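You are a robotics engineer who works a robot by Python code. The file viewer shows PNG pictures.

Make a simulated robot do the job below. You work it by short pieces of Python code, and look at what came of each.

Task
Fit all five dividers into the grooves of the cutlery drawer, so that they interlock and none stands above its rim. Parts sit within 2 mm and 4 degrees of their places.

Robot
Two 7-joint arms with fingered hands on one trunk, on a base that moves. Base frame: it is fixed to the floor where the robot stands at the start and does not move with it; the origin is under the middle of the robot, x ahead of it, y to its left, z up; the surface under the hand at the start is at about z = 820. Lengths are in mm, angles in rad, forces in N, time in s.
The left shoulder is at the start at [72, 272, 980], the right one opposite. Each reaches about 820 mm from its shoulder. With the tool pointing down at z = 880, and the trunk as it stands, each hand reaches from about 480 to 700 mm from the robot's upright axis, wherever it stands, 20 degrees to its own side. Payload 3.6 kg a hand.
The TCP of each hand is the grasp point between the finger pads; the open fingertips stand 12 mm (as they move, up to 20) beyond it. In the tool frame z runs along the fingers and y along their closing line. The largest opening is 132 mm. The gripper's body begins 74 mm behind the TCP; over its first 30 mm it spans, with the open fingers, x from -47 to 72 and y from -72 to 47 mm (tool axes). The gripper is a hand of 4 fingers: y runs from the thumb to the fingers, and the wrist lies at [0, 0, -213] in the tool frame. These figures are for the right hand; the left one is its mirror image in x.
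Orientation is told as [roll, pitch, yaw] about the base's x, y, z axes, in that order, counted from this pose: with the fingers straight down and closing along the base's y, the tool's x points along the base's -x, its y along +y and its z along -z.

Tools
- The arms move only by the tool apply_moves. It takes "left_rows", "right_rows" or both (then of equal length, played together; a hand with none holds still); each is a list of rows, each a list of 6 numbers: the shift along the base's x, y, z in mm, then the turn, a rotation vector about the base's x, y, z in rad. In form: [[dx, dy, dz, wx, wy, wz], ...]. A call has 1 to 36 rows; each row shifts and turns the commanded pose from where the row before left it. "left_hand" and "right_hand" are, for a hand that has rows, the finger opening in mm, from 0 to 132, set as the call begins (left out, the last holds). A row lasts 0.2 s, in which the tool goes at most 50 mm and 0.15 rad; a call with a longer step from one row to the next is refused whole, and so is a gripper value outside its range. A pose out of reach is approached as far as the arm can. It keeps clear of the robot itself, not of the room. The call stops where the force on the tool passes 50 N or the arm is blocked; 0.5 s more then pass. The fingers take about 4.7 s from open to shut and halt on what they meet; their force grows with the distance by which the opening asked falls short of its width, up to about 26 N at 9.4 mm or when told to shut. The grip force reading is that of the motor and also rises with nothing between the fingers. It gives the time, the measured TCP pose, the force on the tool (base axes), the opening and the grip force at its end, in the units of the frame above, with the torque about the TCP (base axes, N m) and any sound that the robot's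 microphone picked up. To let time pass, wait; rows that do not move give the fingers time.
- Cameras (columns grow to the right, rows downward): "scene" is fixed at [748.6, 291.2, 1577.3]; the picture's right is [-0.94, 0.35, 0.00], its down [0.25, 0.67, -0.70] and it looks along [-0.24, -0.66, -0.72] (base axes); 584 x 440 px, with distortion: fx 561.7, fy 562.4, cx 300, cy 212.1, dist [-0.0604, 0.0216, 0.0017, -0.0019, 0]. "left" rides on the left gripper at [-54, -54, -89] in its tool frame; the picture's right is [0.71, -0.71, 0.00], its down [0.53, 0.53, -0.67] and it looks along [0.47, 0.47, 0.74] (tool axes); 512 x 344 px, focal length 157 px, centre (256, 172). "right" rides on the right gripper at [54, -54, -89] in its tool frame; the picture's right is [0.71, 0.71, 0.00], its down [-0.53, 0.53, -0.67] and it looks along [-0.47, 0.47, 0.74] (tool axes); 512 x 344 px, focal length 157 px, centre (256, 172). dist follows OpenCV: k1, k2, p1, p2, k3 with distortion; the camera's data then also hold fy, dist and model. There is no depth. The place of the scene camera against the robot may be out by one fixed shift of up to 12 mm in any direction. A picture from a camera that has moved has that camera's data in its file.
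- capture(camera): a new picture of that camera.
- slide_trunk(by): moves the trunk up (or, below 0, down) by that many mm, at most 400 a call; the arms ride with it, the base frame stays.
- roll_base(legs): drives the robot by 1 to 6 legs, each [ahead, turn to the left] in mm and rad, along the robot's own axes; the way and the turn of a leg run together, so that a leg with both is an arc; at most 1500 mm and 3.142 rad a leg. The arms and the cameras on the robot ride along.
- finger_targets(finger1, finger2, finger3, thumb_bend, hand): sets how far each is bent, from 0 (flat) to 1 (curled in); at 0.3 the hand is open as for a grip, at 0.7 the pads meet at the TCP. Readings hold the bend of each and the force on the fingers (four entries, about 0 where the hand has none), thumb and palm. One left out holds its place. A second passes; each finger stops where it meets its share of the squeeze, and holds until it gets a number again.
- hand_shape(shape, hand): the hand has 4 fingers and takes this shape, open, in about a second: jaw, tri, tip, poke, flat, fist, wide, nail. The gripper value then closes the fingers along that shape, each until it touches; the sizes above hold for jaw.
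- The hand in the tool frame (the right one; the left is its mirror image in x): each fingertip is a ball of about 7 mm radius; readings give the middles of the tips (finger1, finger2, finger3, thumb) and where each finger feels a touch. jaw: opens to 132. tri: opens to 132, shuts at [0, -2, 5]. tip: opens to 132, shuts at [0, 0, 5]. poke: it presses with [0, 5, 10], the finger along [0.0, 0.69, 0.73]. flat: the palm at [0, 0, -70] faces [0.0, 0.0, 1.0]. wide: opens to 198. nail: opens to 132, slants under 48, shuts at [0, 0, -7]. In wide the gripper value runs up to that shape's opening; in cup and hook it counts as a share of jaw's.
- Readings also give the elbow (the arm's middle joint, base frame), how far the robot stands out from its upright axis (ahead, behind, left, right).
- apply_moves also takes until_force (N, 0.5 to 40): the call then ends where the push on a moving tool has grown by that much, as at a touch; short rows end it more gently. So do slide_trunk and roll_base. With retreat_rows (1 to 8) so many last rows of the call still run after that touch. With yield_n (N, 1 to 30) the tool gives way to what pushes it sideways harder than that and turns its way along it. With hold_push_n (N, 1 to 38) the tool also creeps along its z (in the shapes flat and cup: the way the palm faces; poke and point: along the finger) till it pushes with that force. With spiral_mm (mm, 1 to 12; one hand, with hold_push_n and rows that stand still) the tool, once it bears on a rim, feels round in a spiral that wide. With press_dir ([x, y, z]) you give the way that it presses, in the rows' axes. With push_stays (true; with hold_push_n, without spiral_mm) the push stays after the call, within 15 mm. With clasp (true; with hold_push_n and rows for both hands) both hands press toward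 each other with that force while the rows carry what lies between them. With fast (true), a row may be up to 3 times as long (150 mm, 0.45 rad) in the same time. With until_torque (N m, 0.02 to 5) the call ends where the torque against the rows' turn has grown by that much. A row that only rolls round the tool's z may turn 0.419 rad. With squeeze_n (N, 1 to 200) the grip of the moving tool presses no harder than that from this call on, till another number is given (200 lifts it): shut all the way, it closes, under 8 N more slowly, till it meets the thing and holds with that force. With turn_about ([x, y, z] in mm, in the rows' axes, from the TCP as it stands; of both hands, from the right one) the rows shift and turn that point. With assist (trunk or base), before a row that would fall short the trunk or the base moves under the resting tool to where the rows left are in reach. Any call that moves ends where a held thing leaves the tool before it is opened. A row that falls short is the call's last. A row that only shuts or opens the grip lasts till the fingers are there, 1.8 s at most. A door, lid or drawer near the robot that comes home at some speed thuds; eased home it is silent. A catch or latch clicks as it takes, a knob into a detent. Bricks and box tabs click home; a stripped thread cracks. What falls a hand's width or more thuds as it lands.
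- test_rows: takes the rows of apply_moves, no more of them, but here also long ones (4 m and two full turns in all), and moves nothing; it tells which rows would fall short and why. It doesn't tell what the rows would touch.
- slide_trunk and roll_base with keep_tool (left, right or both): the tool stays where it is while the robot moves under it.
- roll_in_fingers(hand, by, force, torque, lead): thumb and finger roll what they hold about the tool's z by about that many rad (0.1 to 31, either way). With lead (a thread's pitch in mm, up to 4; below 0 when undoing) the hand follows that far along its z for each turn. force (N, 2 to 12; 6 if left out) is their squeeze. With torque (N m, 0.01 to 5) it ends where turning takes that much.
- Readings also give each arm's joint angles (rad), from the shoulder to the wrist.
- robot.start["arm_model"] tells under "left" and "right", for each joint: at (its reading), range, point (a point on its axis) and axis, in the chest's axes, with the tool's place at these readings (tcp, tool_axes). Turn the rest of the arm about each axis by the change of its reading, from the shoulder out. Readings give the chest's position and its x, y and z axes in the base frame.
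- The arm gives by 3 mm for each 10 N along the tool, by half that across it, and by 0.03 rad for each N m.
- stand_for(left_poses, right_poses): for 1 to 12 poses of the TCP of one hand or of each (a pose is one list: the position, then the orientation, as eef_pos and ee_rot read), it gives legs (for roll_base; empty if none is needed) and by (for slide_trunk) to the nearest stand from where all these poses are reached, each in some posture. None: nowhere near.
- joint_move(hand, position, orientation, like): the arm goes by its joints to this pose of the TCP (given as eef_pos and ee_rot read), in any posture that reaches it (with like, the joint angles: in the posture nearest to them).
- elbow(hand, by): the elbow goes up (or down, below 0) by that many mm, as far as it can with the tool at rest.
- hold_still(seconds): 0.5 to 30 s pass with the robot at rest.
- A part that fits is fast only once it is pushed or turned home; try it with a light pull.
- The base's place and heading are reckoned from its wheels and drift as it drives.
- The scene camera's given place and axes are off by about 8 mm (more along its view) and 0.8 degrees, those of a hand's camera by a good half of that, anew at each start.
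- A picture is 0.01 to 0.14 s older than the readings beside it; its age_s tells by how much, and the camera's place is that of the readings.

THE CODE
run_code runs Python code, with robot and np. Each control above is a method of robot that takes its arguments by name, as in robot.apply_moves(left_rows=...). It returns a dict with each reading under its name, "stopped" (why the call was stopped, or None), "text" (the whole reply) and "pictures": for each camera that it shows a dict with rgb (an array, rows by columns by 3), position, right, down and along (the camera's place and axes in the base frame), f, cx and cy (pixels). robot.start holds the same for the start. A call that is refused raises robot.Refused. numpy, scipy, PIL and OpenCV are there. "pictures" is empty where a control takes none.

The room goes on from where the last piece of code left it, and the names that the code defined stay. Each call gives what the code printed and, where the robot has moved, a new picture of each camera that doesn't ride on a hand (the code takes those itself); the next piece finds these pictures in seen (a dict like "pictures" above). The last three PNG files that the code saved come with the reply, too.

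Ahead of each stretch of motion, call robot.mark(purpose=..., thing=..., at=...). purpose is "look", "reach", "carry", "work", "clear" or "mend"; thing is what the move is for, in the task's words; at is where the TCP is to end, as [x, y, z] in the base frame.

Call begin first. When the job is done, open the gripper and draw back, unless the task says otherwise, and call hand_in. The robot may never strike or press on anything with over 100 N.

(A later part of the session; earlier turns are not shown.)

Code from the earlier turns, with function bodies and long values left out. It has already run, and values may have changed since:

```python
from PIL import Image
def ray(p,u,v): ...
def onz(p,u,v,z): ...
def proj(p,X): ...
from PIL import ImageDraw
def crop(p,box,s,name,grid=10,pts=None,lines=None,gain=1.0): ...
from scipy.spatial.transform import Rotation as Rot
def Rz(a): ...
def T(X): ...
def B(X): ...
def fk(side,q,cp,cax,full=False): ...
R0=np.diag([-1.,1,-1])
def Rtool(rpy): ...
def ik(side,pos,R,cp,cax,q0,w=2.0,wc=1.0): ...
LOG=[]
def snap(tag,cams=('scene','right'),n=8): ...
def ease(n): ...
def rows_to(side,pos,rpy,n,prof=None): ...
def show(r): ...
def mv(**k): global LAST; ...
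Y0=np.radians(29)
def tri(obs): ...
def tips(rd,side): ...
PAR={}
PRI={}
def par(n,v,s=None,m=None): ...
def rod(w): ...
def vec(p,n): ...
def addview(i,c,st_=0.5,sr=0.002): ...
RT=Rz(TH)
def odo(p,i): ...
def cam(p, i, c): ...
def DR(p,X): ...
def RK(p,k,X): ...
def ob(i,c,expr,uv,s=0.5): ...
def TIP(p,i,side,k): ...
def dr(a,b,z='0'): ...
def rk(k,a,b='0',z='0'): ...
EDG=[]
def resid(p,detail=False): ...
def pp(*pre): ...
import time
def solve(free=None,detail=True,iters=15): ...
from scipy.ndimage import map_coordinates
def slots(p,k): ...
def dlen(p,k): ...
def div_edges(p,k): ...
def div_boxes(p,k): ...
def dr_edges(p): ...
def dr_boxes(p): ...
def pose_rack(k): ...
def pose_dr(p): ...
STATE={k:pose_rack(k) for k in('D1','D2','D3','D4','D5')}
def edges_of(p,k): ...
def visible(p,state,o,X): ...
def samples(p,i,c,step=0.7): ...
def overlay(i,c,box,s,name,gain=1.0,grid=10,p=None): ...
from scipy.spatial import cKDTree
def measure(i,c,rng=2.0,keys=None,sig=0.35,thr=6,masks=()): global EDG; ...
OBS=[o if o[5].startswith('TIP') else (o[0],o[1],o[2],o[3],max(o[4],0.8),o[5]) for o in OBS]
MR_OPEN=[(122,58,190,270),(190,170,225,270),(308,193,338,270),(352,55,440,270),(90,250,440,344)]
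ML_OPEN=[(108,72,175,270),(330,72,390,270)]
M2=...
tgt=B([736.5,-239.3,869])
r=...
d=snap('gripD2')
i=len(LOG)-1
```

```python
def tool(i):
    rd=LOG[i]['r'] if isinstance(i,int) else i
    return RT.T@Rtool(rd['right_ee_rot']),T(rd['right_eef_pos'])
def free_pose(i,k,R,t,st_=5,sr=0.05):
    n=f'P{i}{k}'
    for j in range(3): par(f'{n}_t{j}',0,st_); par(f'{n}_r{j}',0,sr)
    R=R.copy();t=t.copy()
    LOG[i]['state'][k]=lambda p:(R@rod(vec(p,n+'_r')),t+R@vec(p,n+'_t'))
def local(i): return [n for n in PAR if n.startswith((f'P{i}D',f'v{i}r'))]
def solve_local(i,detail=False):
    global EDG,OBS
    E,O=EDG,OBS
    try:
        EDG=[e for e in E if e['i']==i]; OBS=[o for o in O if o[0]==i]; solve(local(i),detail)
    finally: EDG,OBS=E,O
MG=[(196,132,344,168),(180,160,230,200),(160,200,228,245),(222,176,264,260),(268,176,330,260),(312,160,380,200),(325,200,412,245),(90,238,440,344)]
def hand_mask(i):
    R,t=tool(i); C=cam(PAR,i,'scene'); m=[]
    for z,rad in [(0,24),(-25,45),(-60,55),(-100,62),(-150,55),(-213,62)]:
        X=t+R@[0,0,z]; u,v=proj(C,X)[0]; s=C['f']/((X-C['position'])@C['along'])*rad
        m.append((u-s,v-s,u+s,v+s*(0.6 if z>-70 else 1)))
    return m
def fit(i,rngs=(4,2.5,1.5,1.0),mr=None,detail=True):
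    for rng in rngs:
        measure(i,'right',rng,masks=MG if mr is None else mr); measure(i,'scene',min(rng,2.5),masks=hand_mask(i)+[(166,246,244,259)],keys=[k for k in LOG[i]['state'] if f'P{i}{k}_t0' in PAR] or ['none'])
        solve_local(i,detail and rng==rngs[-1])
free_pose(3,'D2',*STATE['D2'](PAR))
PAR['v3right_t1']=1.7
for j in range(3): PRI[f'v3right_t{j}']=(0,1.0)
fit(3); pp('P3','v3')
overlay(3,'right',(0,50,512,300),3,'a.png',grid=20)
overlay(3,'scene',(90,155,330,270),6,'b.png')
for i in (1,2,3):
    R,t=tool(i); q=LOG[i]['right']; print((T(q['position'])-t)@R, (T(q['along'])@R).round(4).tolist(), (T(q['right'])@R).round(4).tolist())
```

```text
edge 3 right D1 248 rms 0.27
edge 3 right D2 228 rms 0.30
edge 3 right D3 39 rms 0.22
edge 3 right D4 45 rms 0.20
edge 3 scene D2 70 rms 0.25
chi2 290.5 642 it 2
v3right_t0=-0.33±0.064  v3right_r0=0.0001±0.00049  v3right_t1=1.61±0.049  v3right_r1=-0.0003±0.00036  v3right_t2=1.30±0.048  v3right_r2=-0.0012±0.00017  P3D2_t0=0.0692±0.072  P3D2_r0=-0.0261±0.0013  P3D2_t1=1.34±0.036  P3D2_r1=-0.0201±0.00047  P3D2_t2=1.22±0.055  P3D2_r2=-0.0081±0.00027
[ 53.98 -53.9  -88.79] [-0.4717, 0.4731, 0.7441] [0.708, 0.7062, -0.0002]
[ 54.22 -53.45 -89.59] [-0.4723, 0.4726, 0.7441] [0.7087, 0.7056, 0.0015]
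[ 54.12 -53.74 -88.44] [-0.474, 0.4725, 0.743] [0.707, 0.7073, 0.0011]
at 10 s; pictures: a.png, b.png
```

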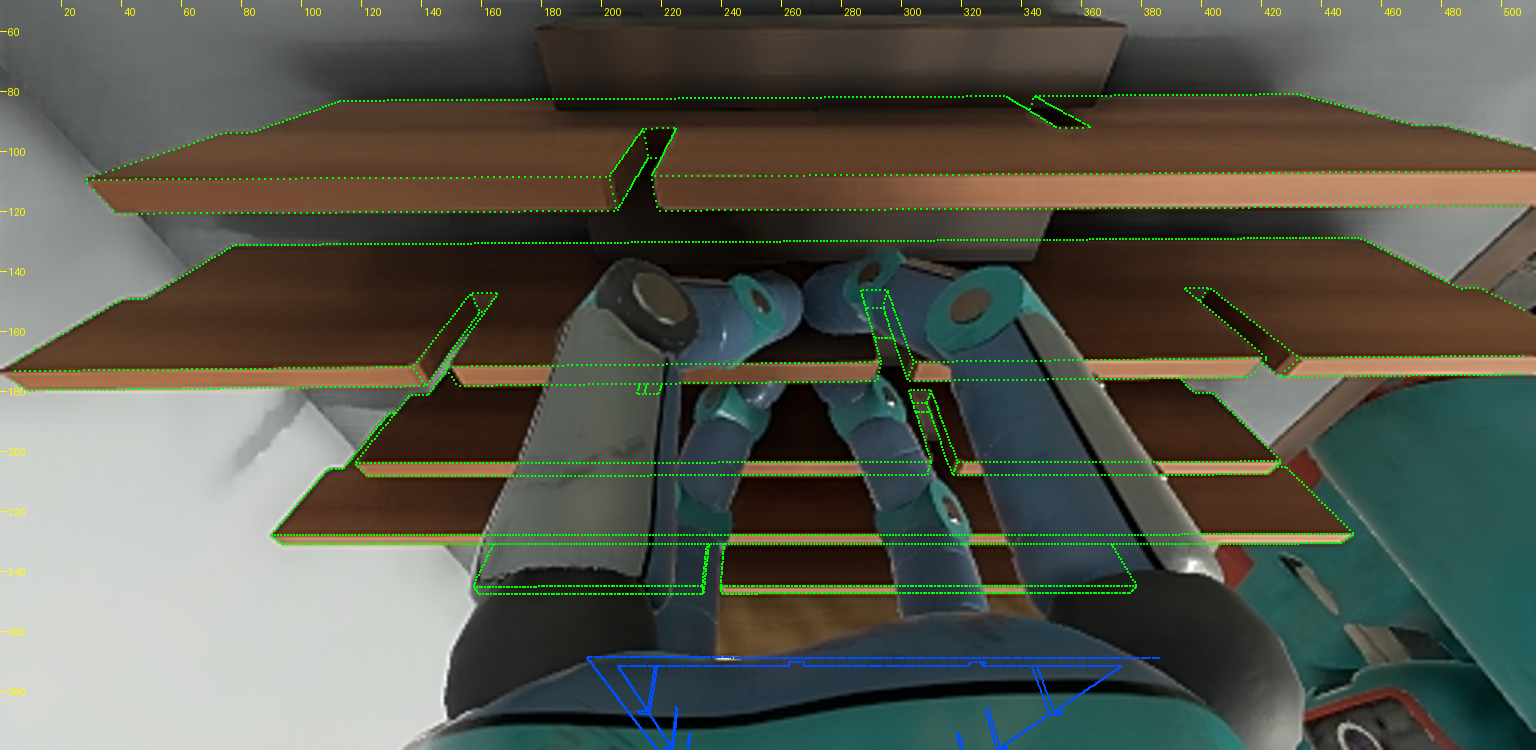

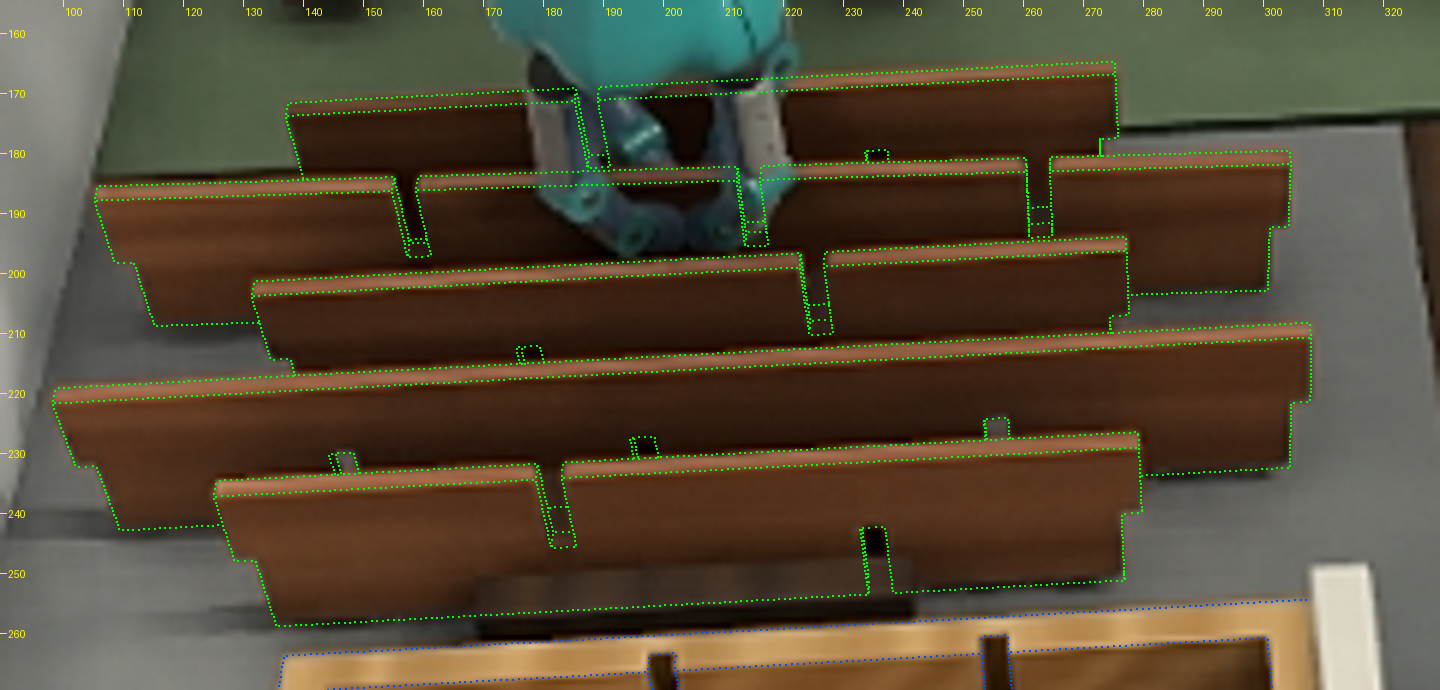

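```python
def held(i,k):
    Rt,tt=tool(i); R,t=LOG[i]['state'][k](PAR); return Rt.T@R, Rt.T@(t-tt)
def goal(k,dz=0):
    p=PAR; Rd,td=pose_dr(p)
    c,a={'D2':((p['a1'],p['Lb']/2),-np.pi/2),'D4':((p['a2'],p['Lb']/2),np.pi/2)}.get(k) or ((p['W']/2,p[GROOVE[k]]),np.pi if k=='D3' else 0)
    return Rd@Rz(a), td+Rd@[c[0],c[1],dz]
GROOVE={}
def report(i,k):
    R,t=LOG[i]['state'][k](PAR); Rg,tg=goal(k); L=dlen(PAR,k)/2
    print(k,'rot err (lean,pitch,yaw)',Rot.from_matrix(Rg.T@R).as_rotvec().round(4).tolist())
    for n,x in [('top mid',(0,0,0)),('tab+',(L,0,-PAR['hu'])),('tab-',(-L,0,-PAR['hu'])),('bot+',(L-5.6,0,-PAR['h'])),('bot-',(-L+5.6,0,-PAR['h']))]:
        print('  ',n,Rg.T@(R@x+t-tg)-x)
def look(tag,k,H,rngs=(4,2.5,1.5,1.0),box=None,mr=None):
    d=snap(tag); i=len(LOG)-1; d['state']=dict(STATE); addview(i,'right',1.0,0.003)
    Rt,tt=tool(i)
    if np.linalg.norm(Rot.from_matrix(Rt@tool(i-1)[0].T).as_rotvec())<0.3:
        for j in range(3):
            for s in 'tr': PAR[f'v{i}right_{s}{j}']=PAR[f'v{i-1}right_{s}{j}']
    if k: free_pose(i,k,Rt@H[0],tt+Rt@H[1])
    fit(i,rngs,mr=mr); pp(f'P{i}D',f'v{i}r')
    if k: report(i,k)
    overlay(i,'right',(0,20,512,290),3,'a.png',grid=20)
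    u,v=proj(cam(PAR,i,'scene'),tt)[0]
    v0=int(np.clip(v-70,0,440-150))
    overlay(i,'scene',box or (80,v0,340,v0+150),6,'b.png')
    return i
H=held(3,'D2'); print(H[1])
robot.mark(purpose='carry',thing='long divider with its slots up',at=[float(x) for x in B(goal('D2',52)[1])])
r=mv(right_rows=[[0,0,float(z),0,0,0] for z in np.diff(ease(8))*78])
i=look('liftD2','D2',H); H=held(i,'D2'); print(H[1])
```

```text
[  2.73   5.45 -11.09]
t 12.1 stop None | T [ 735.85 -239.97  948.1 ] rot [-0.003, 0.0, 0.492] F(T) [ 0.11  0.34 -0.4 ] M(T) [-0.01  0.03 -0.01] w 10.0 g 25.9 ff [26.4, 26.7, 25.9, 0.0, 26.0, 0.0]
["right joints allow a turn about the tool's z of: [4.538, -1.396]"]
edge 4 right D1 142 rms 0.29
edge 4 right D2 199 rms 0.28
edge 4 right D5 2 rms 0.25
edge 4 right dr 2 rms 0.22
edge 4 scene D2 97 rms 0.30
chi2 253.3 454 it 2
v4right_t0=-0.78±0.18  v4right_r0=0.0014±0.00097  v4right_t1=0.53±0.16  v4right_r1=-0.0023±0.00087  v4right_t2=-0.10±0.13  v4right_r2=-0.0010±0.00033  P4D2_t0=0.96±0.11  P4D2_r0=-0.0073±0.0015  P4D2_t1=1.03±0.083  P4D2_r1=-0.0139±0.00075  P4D2_t2=-0.63±0.091  P4D2_r2=-0.0015±0.00039
D2 rot err (lean,pitch,yaw) [0.0035, -0.052, 1.5581]
   top mid [353.36  84.01  74.71]
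   tab+ [182.69 258.35  80.91]
   tab- [525.67 -88.5   68.57]
   bot+ [189.08 253.73  80.74]
   bot- [520.99 -81.93  68.8 ]
[  1.33   5.47 -10.46]
at 12 s; pictures: scene, a.png, b.png
```

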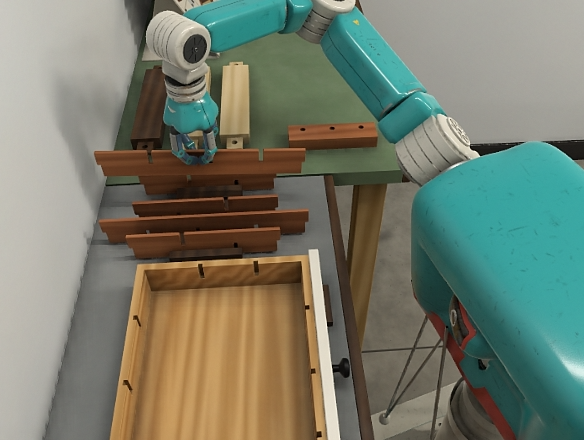

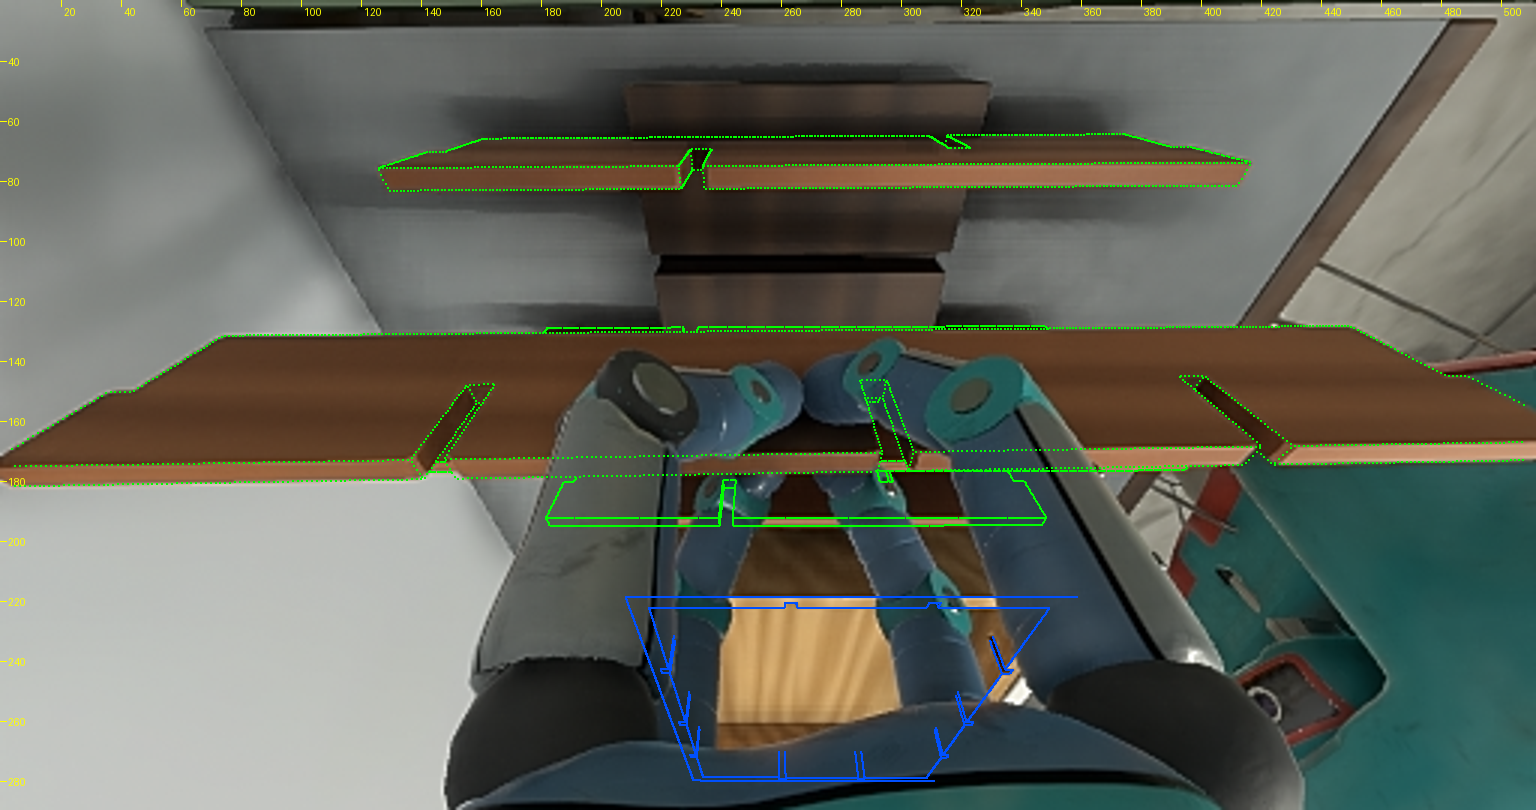

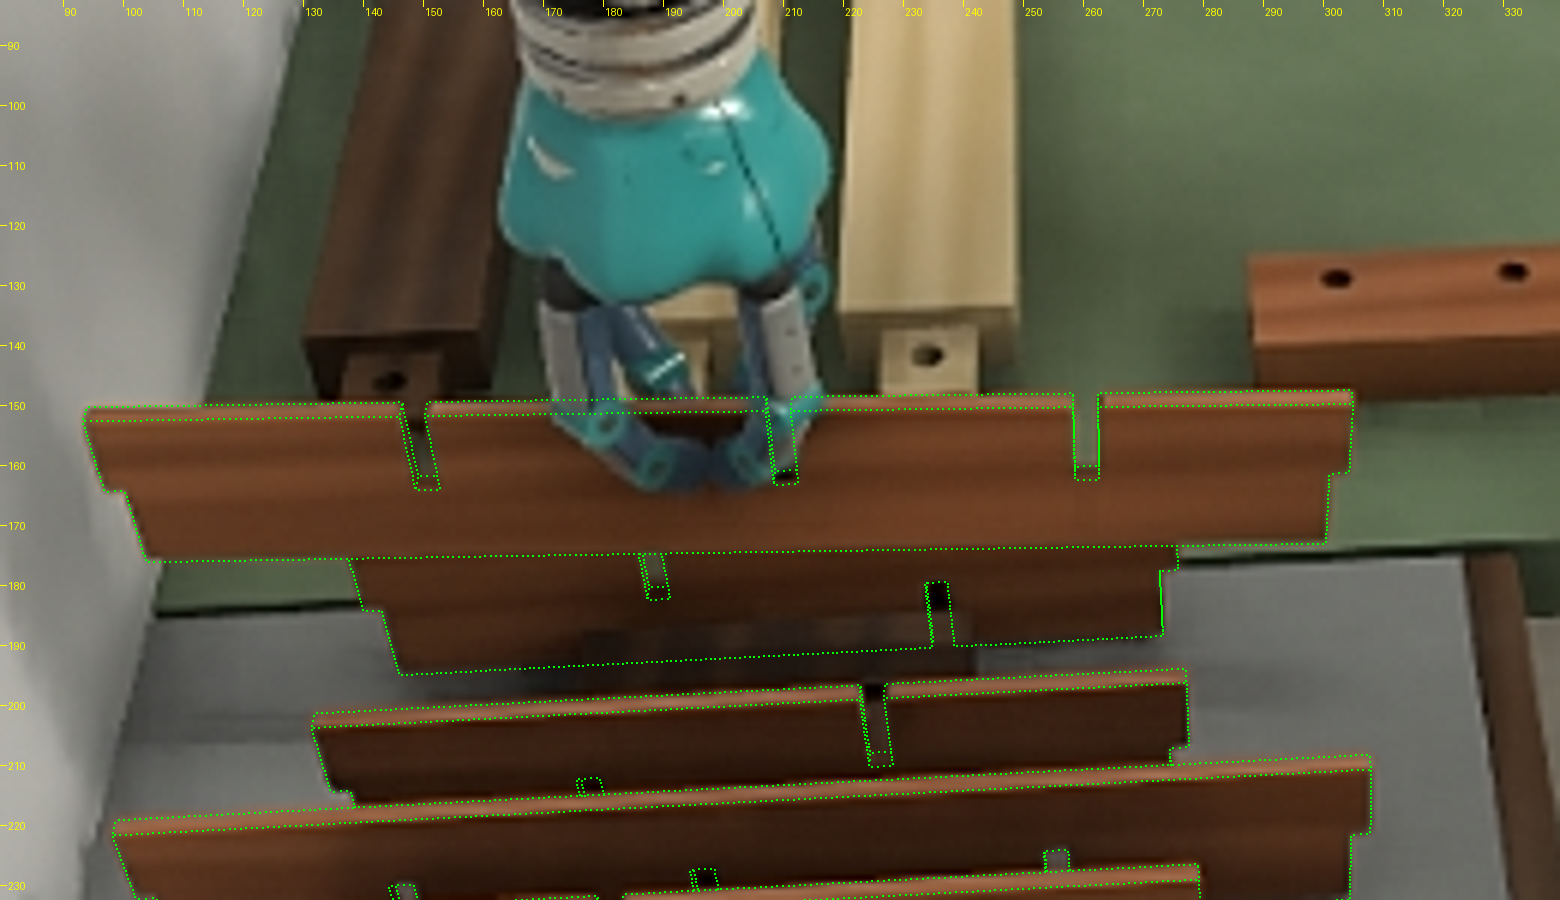

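```python
def tool_for(k,H,dz):
    Rg,tg=goal(k,dz); Rt=Rg@H[0].T; tt=tg-Rt@H[1]
    return B(tt),Rot.from_matrix(RT@Rt@R0.T).as_euler('xyz')
pos,rpy=tool_for('D2',H,64); print(pos,rpy.round(3).tolist())
rr=rows_to('right',pos,rpy,18)
t=robot.test_rows(right_rows=rr)['text']; print(t)
if t.startswith('every row'):
    r=mv(right_rows=rr)
    i=look('hoverD2','D2',H); H=held(i,'D2'); print(H[1],r['right_joint angles'],r['chest position'])
```

```text
[654.86 -70.24 937.14] [0.044, 0.003, -1.066]
every row is in reach
right fingertips at the last pose, as now bent (base frame): [[651.0, -61.0, 932.0], [664.0, -66.0, 933.0], [660.0, -78.0, 933.0], [648.0, -74.0, 933.0]]
t 16.2 stop None | T [649.98 113.56 935.8 ] rot [0.051, 0.004, -1.058] F(T) [-0.77 -0.22 -1.2 ] M(T) [-0.02 -0.02  0.02] w 10.0 g 26.1 ff [27.1, 27.2, 25.0, 0.0, 24.8, 0.0]
["right joints allow a turn about the tool's z of: [2.793, -3.84]"]
edge 5 right D1 12 rms 0.18
edge 5 right D2 216 rms 0.46
edge 5 right D3 25 rms 0.23
edge 5 right D4 27 rms 0.14
edge 5 right D5 45 rms 0.26
edge 5 right dr 231 rms 0.20
edge 5 scene D2 23 rms 0.49
chi2 442.9 591 it 2
v5right_t0=-1.58±0.078  v5right_r0=-0.0018±0.00021  v5right_t1=-1.23±0.075  v5right_r1=0.0002±0.0005  v5right_t2=0.22±0.045  v5right_r2=-0.0006±0.00015  P5D2_t0=1.69±0.095  P5D2_r0=-0.0146±0.0014  P5D2_t1=-1.81±0.057  P5D2_r1=-0.0104±0.00058  P5D2_t2=-1.93±0.067  P5D2_r2=-0.0133±0.00039
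D2 rot err (lean,pitch,yaw) [-0.0104, -0.0045, -0.005]
   top mid [ 1.15 -0.75 60.75]
   tab+ [ 1.27 -1.89 61.54]
   tab- [ 1.27 -0.16 59.96]
   bot+ [ 1.39 -2.15 61.52]
   bot- [ 1.4  -0.47 59.98]
[ 1.43  2.91 -8.64] [2.55, 0.784, -1.951, 1.705, 2.393, -1.239, 0.59] [254.5, -0.2, 951.7]
at 16 s; pictures: scene, a.png, b.png
```

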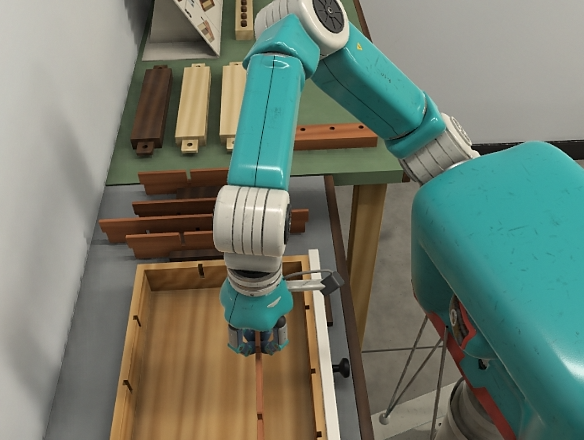

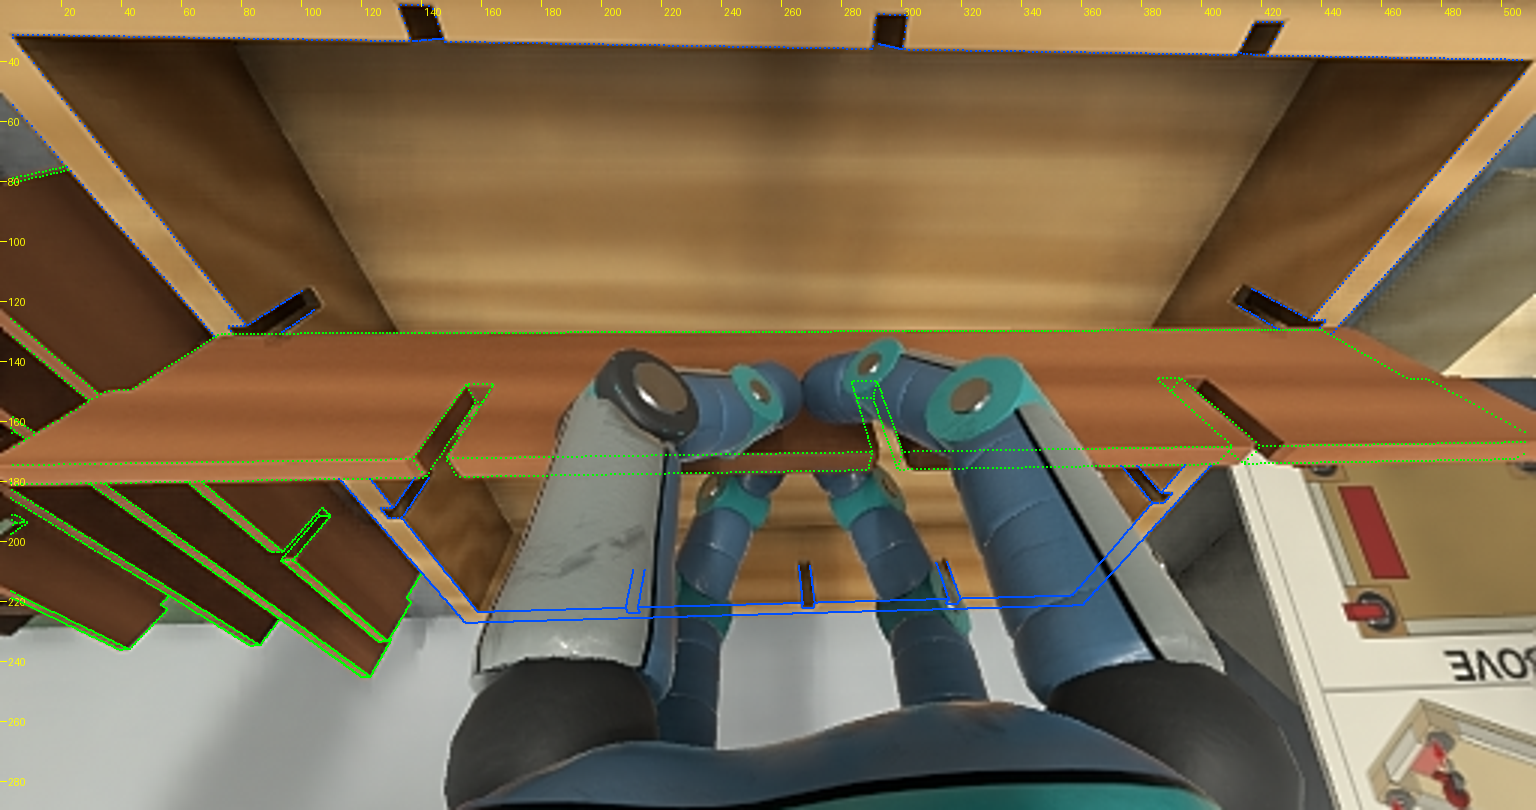

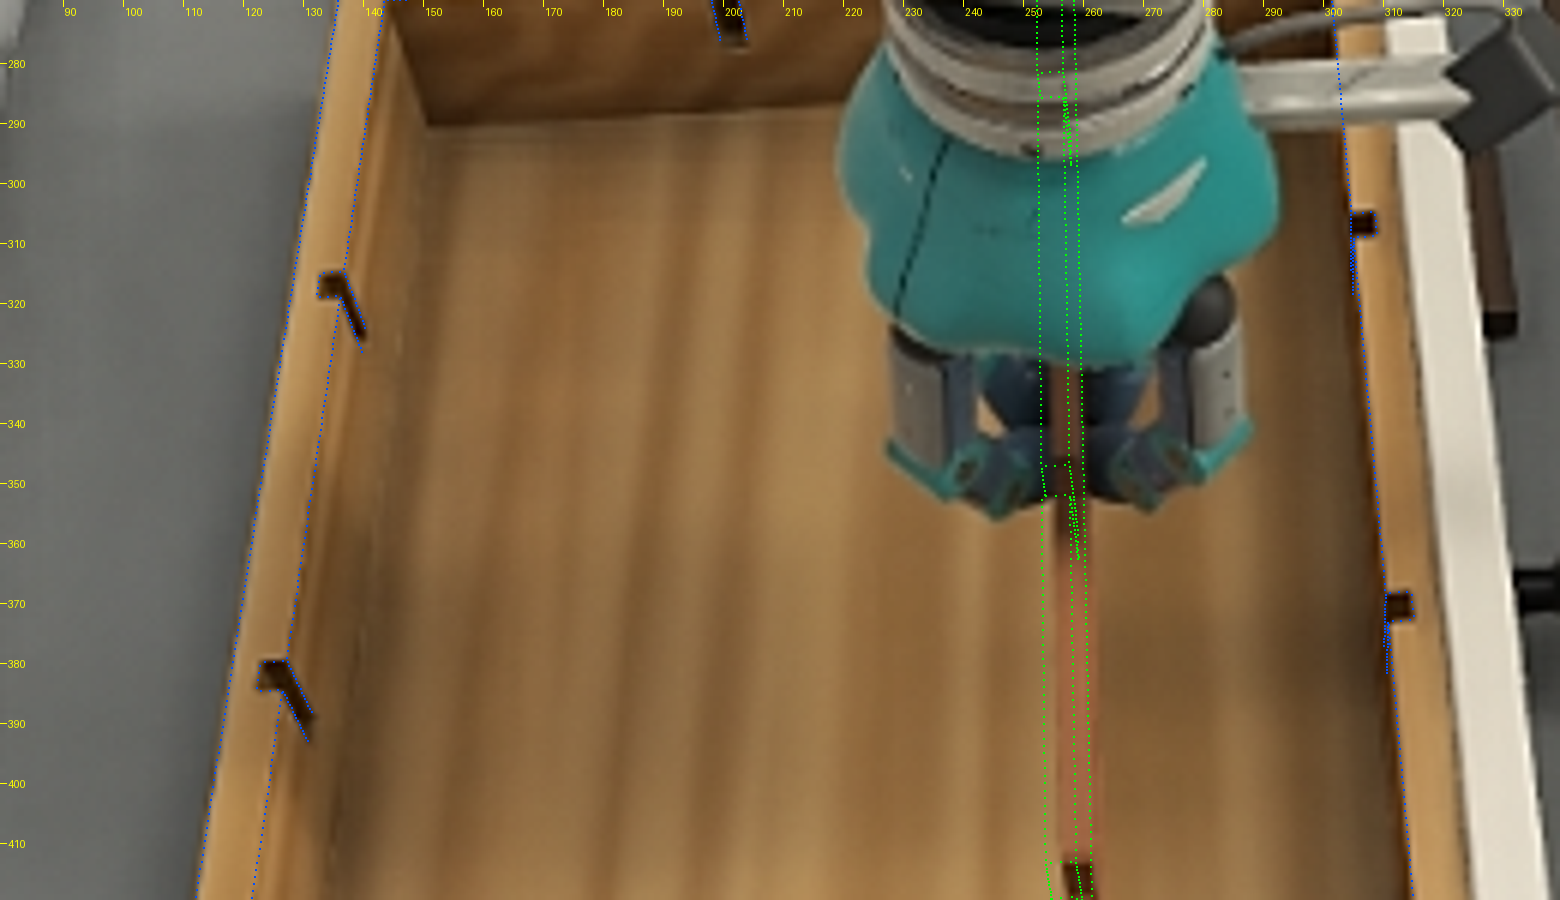

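```python
def campose(i):
    C=cam(PAR,i,'right'); return np.stack([C['right'],C['down'],C['along']],1),C['position']
MA=np.stack([[0.7071,0.7071,0],[-0.5257,0.5257,-0.6688],[-0.4729,0.4729,0.7435]],1); U,_,Vt=np.linalg.svd(MA); MA=U@Vt
def vtool(i):
    Rc,tc=campose(i); Rm=MA@rod(vec(PAR,'right_r')); tm=np.array([54,-54,-89.])+MA@vec(PAR,'right_t')
    Rt=Rc@Rm.T; return Rt,tc-Rt@tm
def held(i,k):
    Rt,tt=vtool(i); R,t=LOG[i]['state'][k](PAR); return Rt.T@R, Rt.T@(t-tt)
def refit(i,k,H,rngs=(1.5,1.0),mr=None,srng=(4,2.5,1.5)):
    global EDG
    mr=MG if mr is None else mr
    EDG=[e for e in EDG if e['i']!=i]
    stat=[s for s in LOG[i]['state'] if s!=k]
    for rng in srng:
        if k: Rt,tt=vtool(i); free_pose(i,k,Rt@H[0],tt+Rt@H[1])
        measure(i,'right',rng,keys=stat,masks=mr); solve_local(i)
    if k: Rt,tt=vtool(i); free_pose(i,k,Rt@H[0],tt+Rt@H[1],3,0.02)
    for n,rng in enumerate(rngs):
        measure(i,'right',min(rng,1.2),keys=stat,masks=mr)
        if k:
            measure(i,'right',rng,keys=[k],masks=mr); measure(i,'scene',min(rng,1.5),masks=hand_mask(i),keys=[k])
        solve_local(i,n==len(rngs)-1)
def pics(i,box=None):
    overlay(i,'right',(0,20,512,290),3,'a.png',grid=20)
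    u,v=proj(cam(PAR,i,'scene'),tool(i)[1])[0]
    v0=int(np.clip(v-70,0,440-150))
    overlay(i,'scene',box or (80,v0,340,v0+150),5,'b.png')
def look(tag,k,H,rngs=(2.0,1.5,1.0),box=None,mr=None):
    d=snap(tag); i=len(LOG)-1; d['state']=dict(STATE); addview(i,'right',1.0,0.002)
    refit(i,k,H,rngs,mr); pp(f'P{i}D',f'v{i}r')
    if k: report(i,k)
    pics(i,box); return i
H4=held(4,'D2')
refit(5,'D2',H4); pp('P5','v5'); report(5,'D2')
for n in PAR:
    if n[0]=='v' and '_t' in n: PRI[n]=(0,0.8)
    if n[0]=='v' and '_r' in n: PRI[n]=(0,0.0015)
par('gh',28,2)
t0=time.time(); solve(detail=False); print(time.time()-t0)
pp('scene','right','od','pc');pp('d','W','L','a','b','wt','fd','g','h','t','zt','sw');pp('D');pp('v2','v3','v4','v5')
report(5,'D2'); pics(5)
for j in (3,4,5): h=held(j,'D2'); print(h[1],Rot.from_matrix(h[0]).as_rotvec().round(4).tolist(), vtool(j)[1]-tool(j)[1])
```

```text
edge 5 right D1 12 rms 0.19
edge 5 right D3 25 rms 0.23
edge 5 right D4 27 rms 0.13
edge 5 right D5 45 rms 0.26
edge 5 right dr 230 rms 0.20
edge 5 right D2 239 rms 0.34
edge 5 scene D2 15 rms 0.47
chi2 340.5 605 it 1
v5right_t0=-1.49±0.077  v5right_r0=-0.0019±0.00022  v5right_t1=-1.19±0.076  v5right_r1=0.0007±0.00049  v5right_t2=0.25±0.044  v5right_r2=-0.0007±0.00015  P5D2_t0=-0.14±0.091  P5D2_r0=0.0008±0.0012  P5D2_t1=0.0809±0.049  P5D2_r1=-0.0015±0.00052  P5D2_t2=-0.27±0.06  P5D2_r2=-0.0026±0.00031
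D2 rot err (lean,pitch,yaw) [0.0019, 0.0053, 0.0039]
   top mid [-0.1  -3.15 63.38]
   tab+ [-0.24 -2.42 62.46]
   tab- [-0.23 -3.79 64.31]
   bot+ [-0.39 -2.38 62.49]
   bot- [-0.38 -3.71 64.28]
3.4816393852233887
scene_t0=14.23±0.89  scene_r0=-0.0113±0.00079  scene_t1=12.50±0.72  scene_r1=0.0047±0.001  scene_t2=13.21±1.2  scene_r2=0.0080±0.001  right_t0=-7.40±0.47  right_r0=0.0092±0.00086  right_t1=3.81±0.49  right_r1=-0.0056±0.0011  right_t2=6.24±0.51  right_r2=0.0049±0.0012  odx=-0.77±0.73  ody=-1.15±0.92  odh=0.0008±0.0014  pc=-0.65±0.092
du=580.18±0.32  dv=-50.12±0.37  dz=883.71±0.42  dyaw=-0.0128±0.0013  W=238.94±0.36  Lb=338.11±0.49  a1=69.59±0.12  a2=154.14±0.23  b1=84.54±0.15  b2=184.06±0.27  b3=268.66±0.38  wt=11.90±0.069  fd=54.89±1.1  gw=7.05±0.075  gd=5.64±0.05  gh=27.98±2  Ls=248.57±0.37  Ll=348.13±0.48  h=53.32±0.12  th=5.75±0.022  tab=5.61±0.068  sw=6.94±0.051  zt=879.68±0.41  hu=26.36±0.1  hs=26.93±0.12
D1u=731.40±0.34  D1v=-277.29±0.37  D1y=-0.0132±0.0014  D1l=-0.0020±0.0011  D2u=731.66±0.33  D2v=-239.44±0.34  D2y=-0.0136±0.0015  D2l=-0.0000±0.002  D3u=732.23±0.31  D3v=-201.57±0.33  D3y=-0.0130±0.0016  D3l=0.0035±0.0036  D4u=732.70±0.29  D4v=-163.71±0.31  D4y=-0.0129±0.0015  D4l=0.0046±0.0032  D5u=733.00±0.3  D5v=-125.98±0.31  D5y=-0.0128±0.0016  D5l=0.0173±0.0048
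v2right_t0=0.72±0.39  v2right_r0=0.0003±0.00089  v2right_t1=0.15±0.38  v2right_r1=-0.0006±0.00088  v2right_t2=-0.0461±0.36  v2right_r2=-0.0008±0.00072  v3right_t0=-0.0092±0.38  v3right_r0=-0.0002±0.00085  v3right_t1=1.29±0.38  v3right_r1=0.0007±0.00079  v3right_t2=0.89±0.37  v3right_r2=-0.0008±0.00071  v4right_t0=-0.29±0.4  v4right_r0=0.0008±0.001  v4right_t1=0.29±0.39  v4right_r1=-0.0006±0.00097  v4right_t2=-0.42±0.37  v4right_r2=-0.0007±0.00074  v5right_t0=-0.93±0.51  v5right_r0=-0.0008±0.00079  v5right_t1=-0.86±0.52  v5right_r1=0.0002±0.00091  v5right_t2=-0.10±0.37  v5right_r2=0.0006±0.00081
D2 rot err (lean,pitch,yaw) [-0.0015, 0.0058, 0.004]
   top mid [-0.02 -3.21 63.33]
   tab+ [-0.18 -2.56 62.33]
   tab- [-0.17 -3.94 64.34]
   bot+ [-0.33 -2.62 62.36]
   bot- [-0.33 -3.95 64.31]
[  3.25   3.62 -10.43] [-1.2129, 2.8887, 0.047] [-0.51  1.37  0.36]
[  3.34   3.91 -10.41] [-1.2159, 2.8764, 0.0657] [ 0.84  2.3  -0.21]
[  3.33   3.94 -10.19] [-1.219, 2.8741, 0.0661] [-1.33 -0.21  0.85]
at 16 s; pictures: a.png, b.png
```

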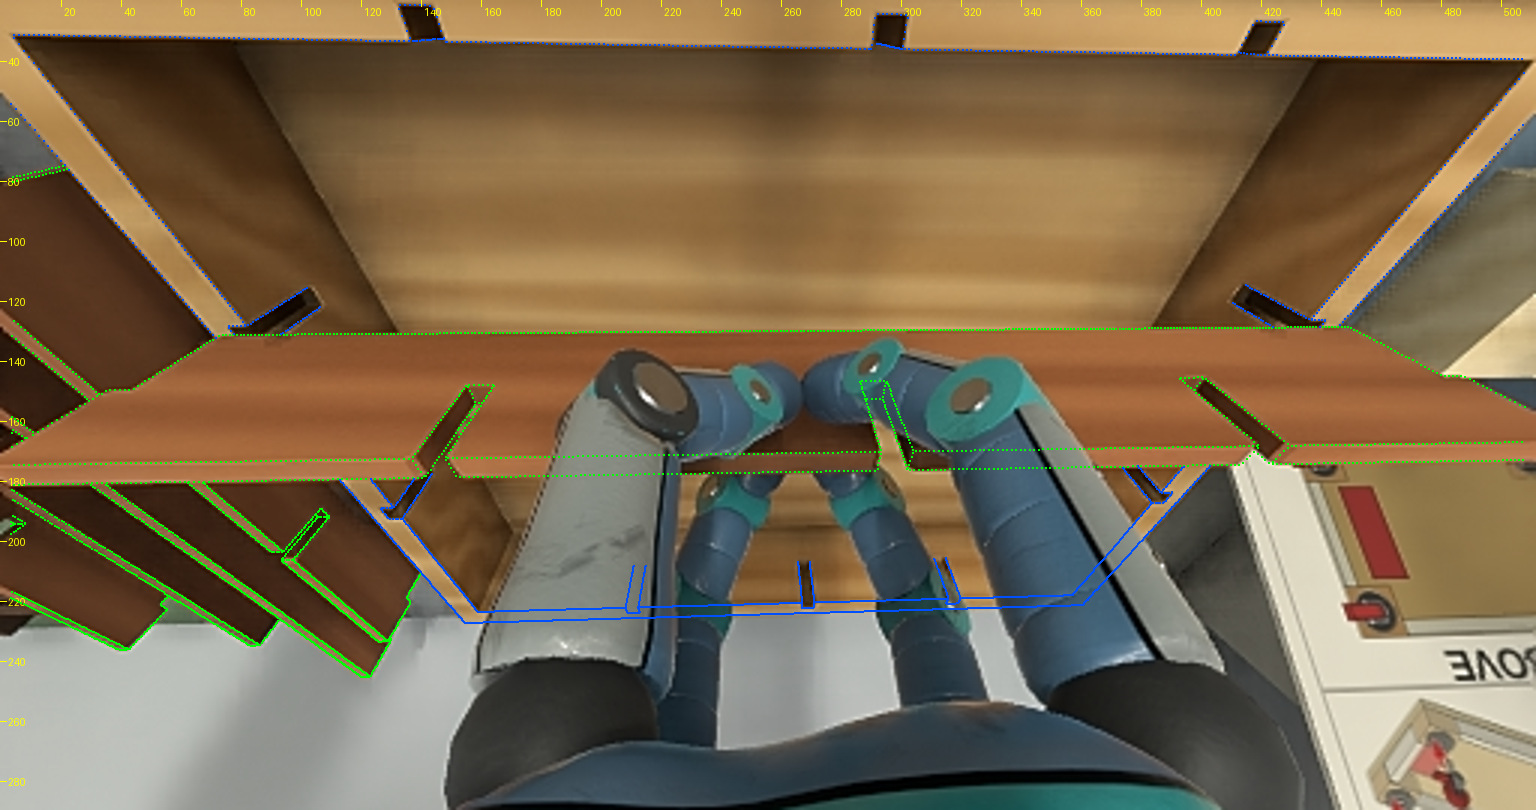

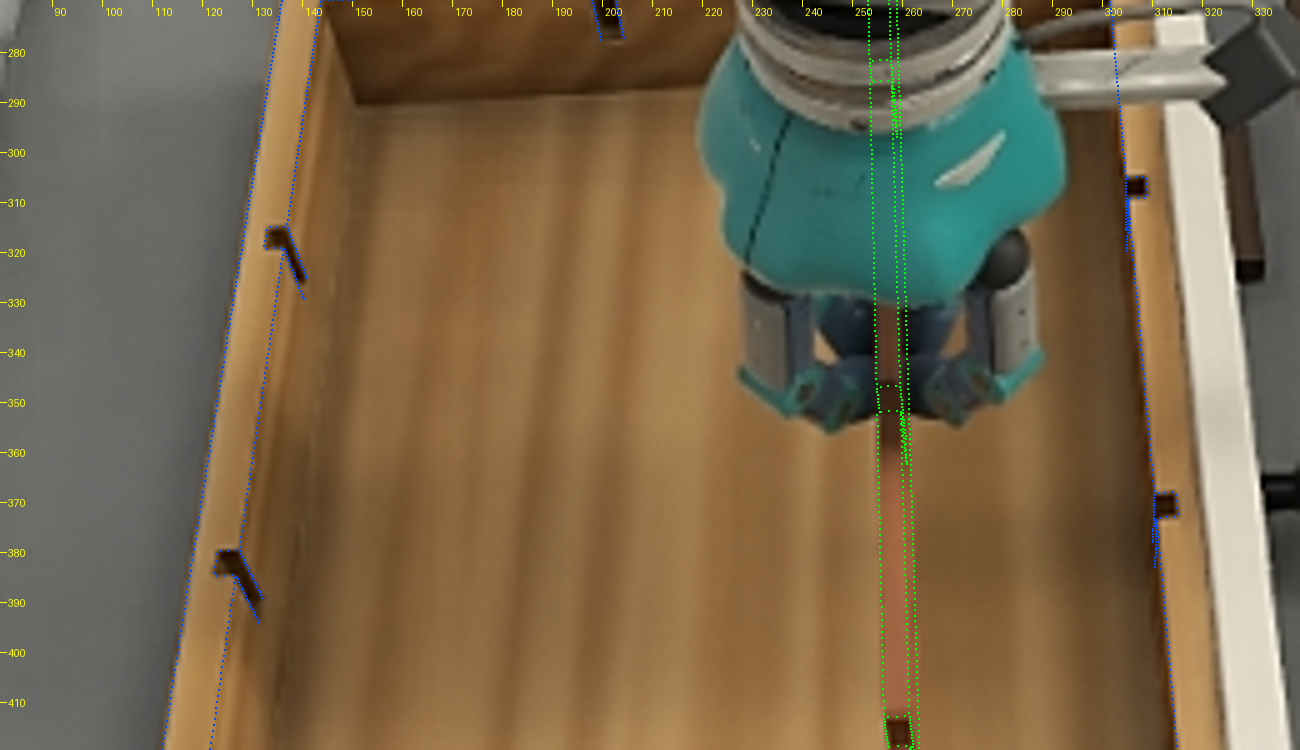

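```python
def corr_rows(i,k,dz,n,nc=None,off=(0,0),gain=1.0):
    R,t=LOG[i]['state'][k](PAR); Rg,tg=goal(k,dz); tg=tg+Rg@[off[0],off[1],0]; Rt,tt=vtool(i)
    dR=Rg@R.T; dt=tg+dR@(tt-t)-tt; w=B(Rot.from_matrix(dR).as_rotvec())*gain; dt=B(dt); dt[:2]*=gain
    nc=nc or n; a=np.r_[np.diff(ease(nc)),np.zeros(n-nc)]; b=np.diff(ease(n))
    print('step',T(dt),T(w).round(4).tolist())
    return [[float(x) for x in (dt[0]*a[j],dt[1]*a[j],dt[2]*b[j],*(w*a[j]))] for j in range(n)]
H=held(5,'D2')
r=mv(right_rows=corr_rows(5,'D2',56.5,3))
i=look('lowD2','D2',H); H=held(i,'D2'); print(H[1])
```

```text
step [ 3.2  -0.12 -6.81] [-0.0058, -0.0014, -0.004]
t 17.3 stop None | T [652.89 112.83 929.  ] rot [0.042, 0.0, -1.066] F(T) [-0.49 -0.45 -0.5 ] M(T) [0.02 0.05 0.01] w 9.9 g 25.7 ff [27.9, 27.8, 25.0, 0.1, 24.6, 0.1]
["right joints allow a turn about the tool's z of: [2.793, -3.84]"]
edge 6 right D1 9 rms 0.14
edge 6 right D3 24 rms 0.20
edge 6 right D4 26 rms 0.17
edge 6 right D5 46 rms 0.20
edge 6 right dr 240 rms 0.19
edge 6 right D2 236 rms 0.31
edge 6 scene D2 30 rms 0.27
chi2 272.8 623 it 1
v6right_t0=-1.09±0.069  v6right_r0=0.0001±0.0002  v6right_t1=-1.37±0.067  v6right_r1=0.0021±0.00046  v6right_t2=0.20±0.043  v6right_r2=0.0016±0.00014  P6D2_t0=0.0542±0.082  P6D2_r0=0.0016±0.0012  P6D2_t1=-0.0317±0.044  P6D2_r1=0.0014±0.00049  P6D2_t2=0.0262±0.058  P6D2_r2=0.0003±0.00029
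D2 rot err (lean,pitch,yaw) [-0.0015, -0.002, -0.0035]
   top mid [ 0.7   0.39 56.47]
   tab+ [ 0.75 -0.26 56.83]
   tab- [ 0.76  0.97 56.11]
   bot+ [ 0.81 -0.28 56.81]
   bot- [ 0.81  0.91 56.12]
[  3.3    3.87 -10.22]
at 17 s; pictures: scene, a.png, b.png
```

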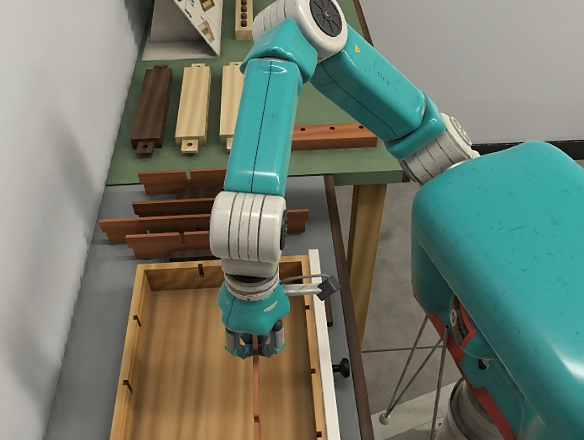

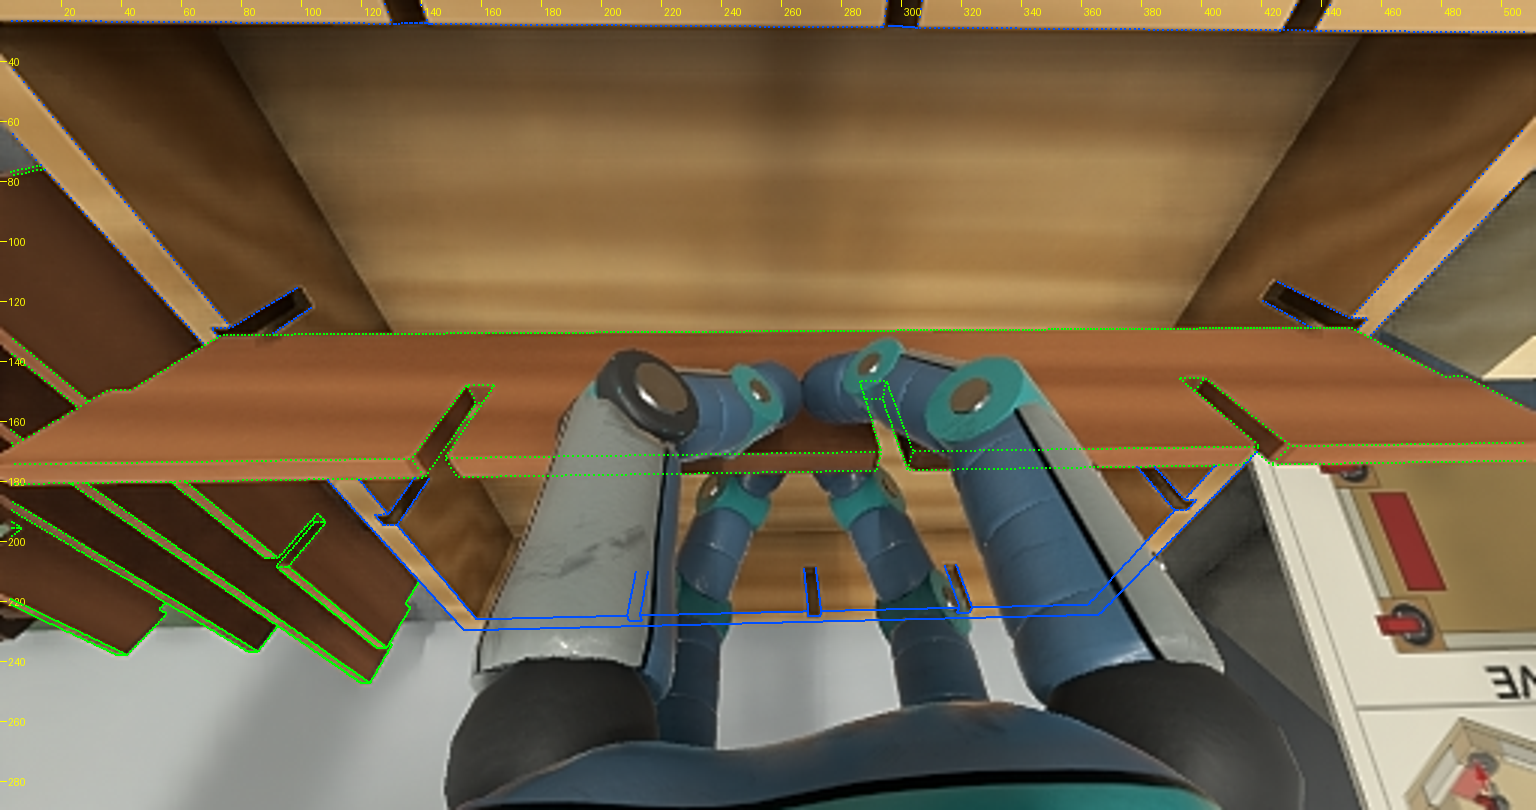

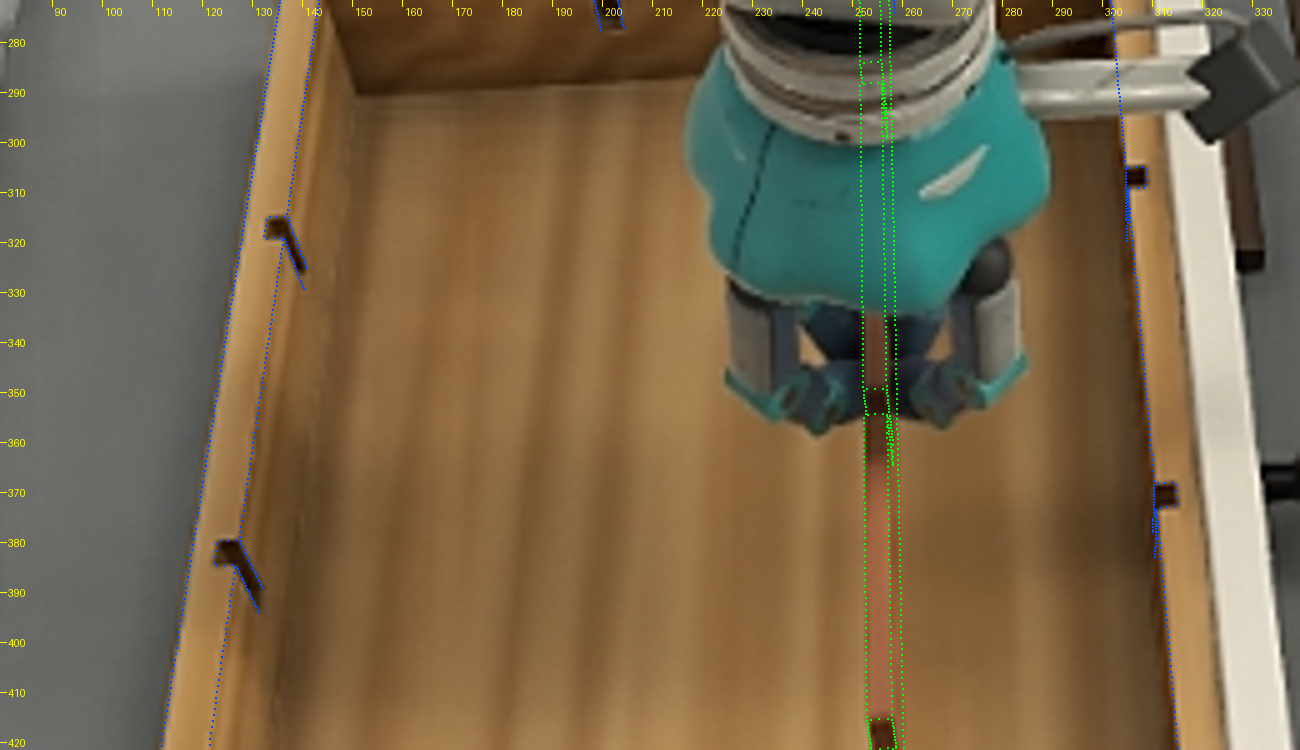

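```python
r=mv(right_rows=corr_rows(i,'D2',30,8,2),until_force=4)
i=look('tabsD2','D2',H); H=held(i,'D2'); print(H[1])
```

```text
step [ -0.35   0.73 -26.48] [0.002, -0.0015, 0.0035]
t 19.4 stop None | T [651.76 113.13 903.4 ] rot [0.042, 0.0, -1.066] F(T) [-0.51 -0.04 -1.  ] M(T) [-0.01  0.01 -0.04] w 9.8 g 26.1 ff [27.8, 27.6, 24.7, 0.1, 24.3, 0.0]
["right joints allow a turn about the tool's z of: [2.793, -3.84]"]
edge 7 right D1 8 rms 0.10
edge 7 right D3 12 rms 0.19
edge 7 right D4 22 rms 0.17
edge 7 right D5 33 rms 0.26
edge 7 right dr 211 rms 0.21
edge 7 right D2 229 rms 0.31
edge 7 scene D2 16 rms 0.53
chi2 277.4 543 it 2
v7right_t0=-0.39±0.053  v7right_r0=0.0022±0.00018  v7right_t1=-0.58±0.048  v7right_r1=0.0005±0.00045  v7right_t2=0.62±0.039  v7right_r2=0.0002±0.00015  P7D2_t0=-0.0658±0.074  P7D2_r0=0.0004±0.0012  P7D2_t1=0.0651±0.04  P7D2_r1=-0.0002±0.0005  P7D2_t2=-0.12±0.055  P7D2_r2=-0.0006±0.00032
D2 rot err (lean,pitch,yaw) [-0.0012, -0.0021, -0.0042]
   top mid [ 0.03 -0.24 30.17]
   tab+ [ 0.08 -1.01 30.53]
   tab- [ 0.08  0.46 29.81]
   bot+ [ 0.14 -1.02 30.52]
   bot- [ 0.14  0.4  29.82]
[  3.3    3.94 -10.1 ]
at 19 s; pictures: scene, a.png, b.png
```

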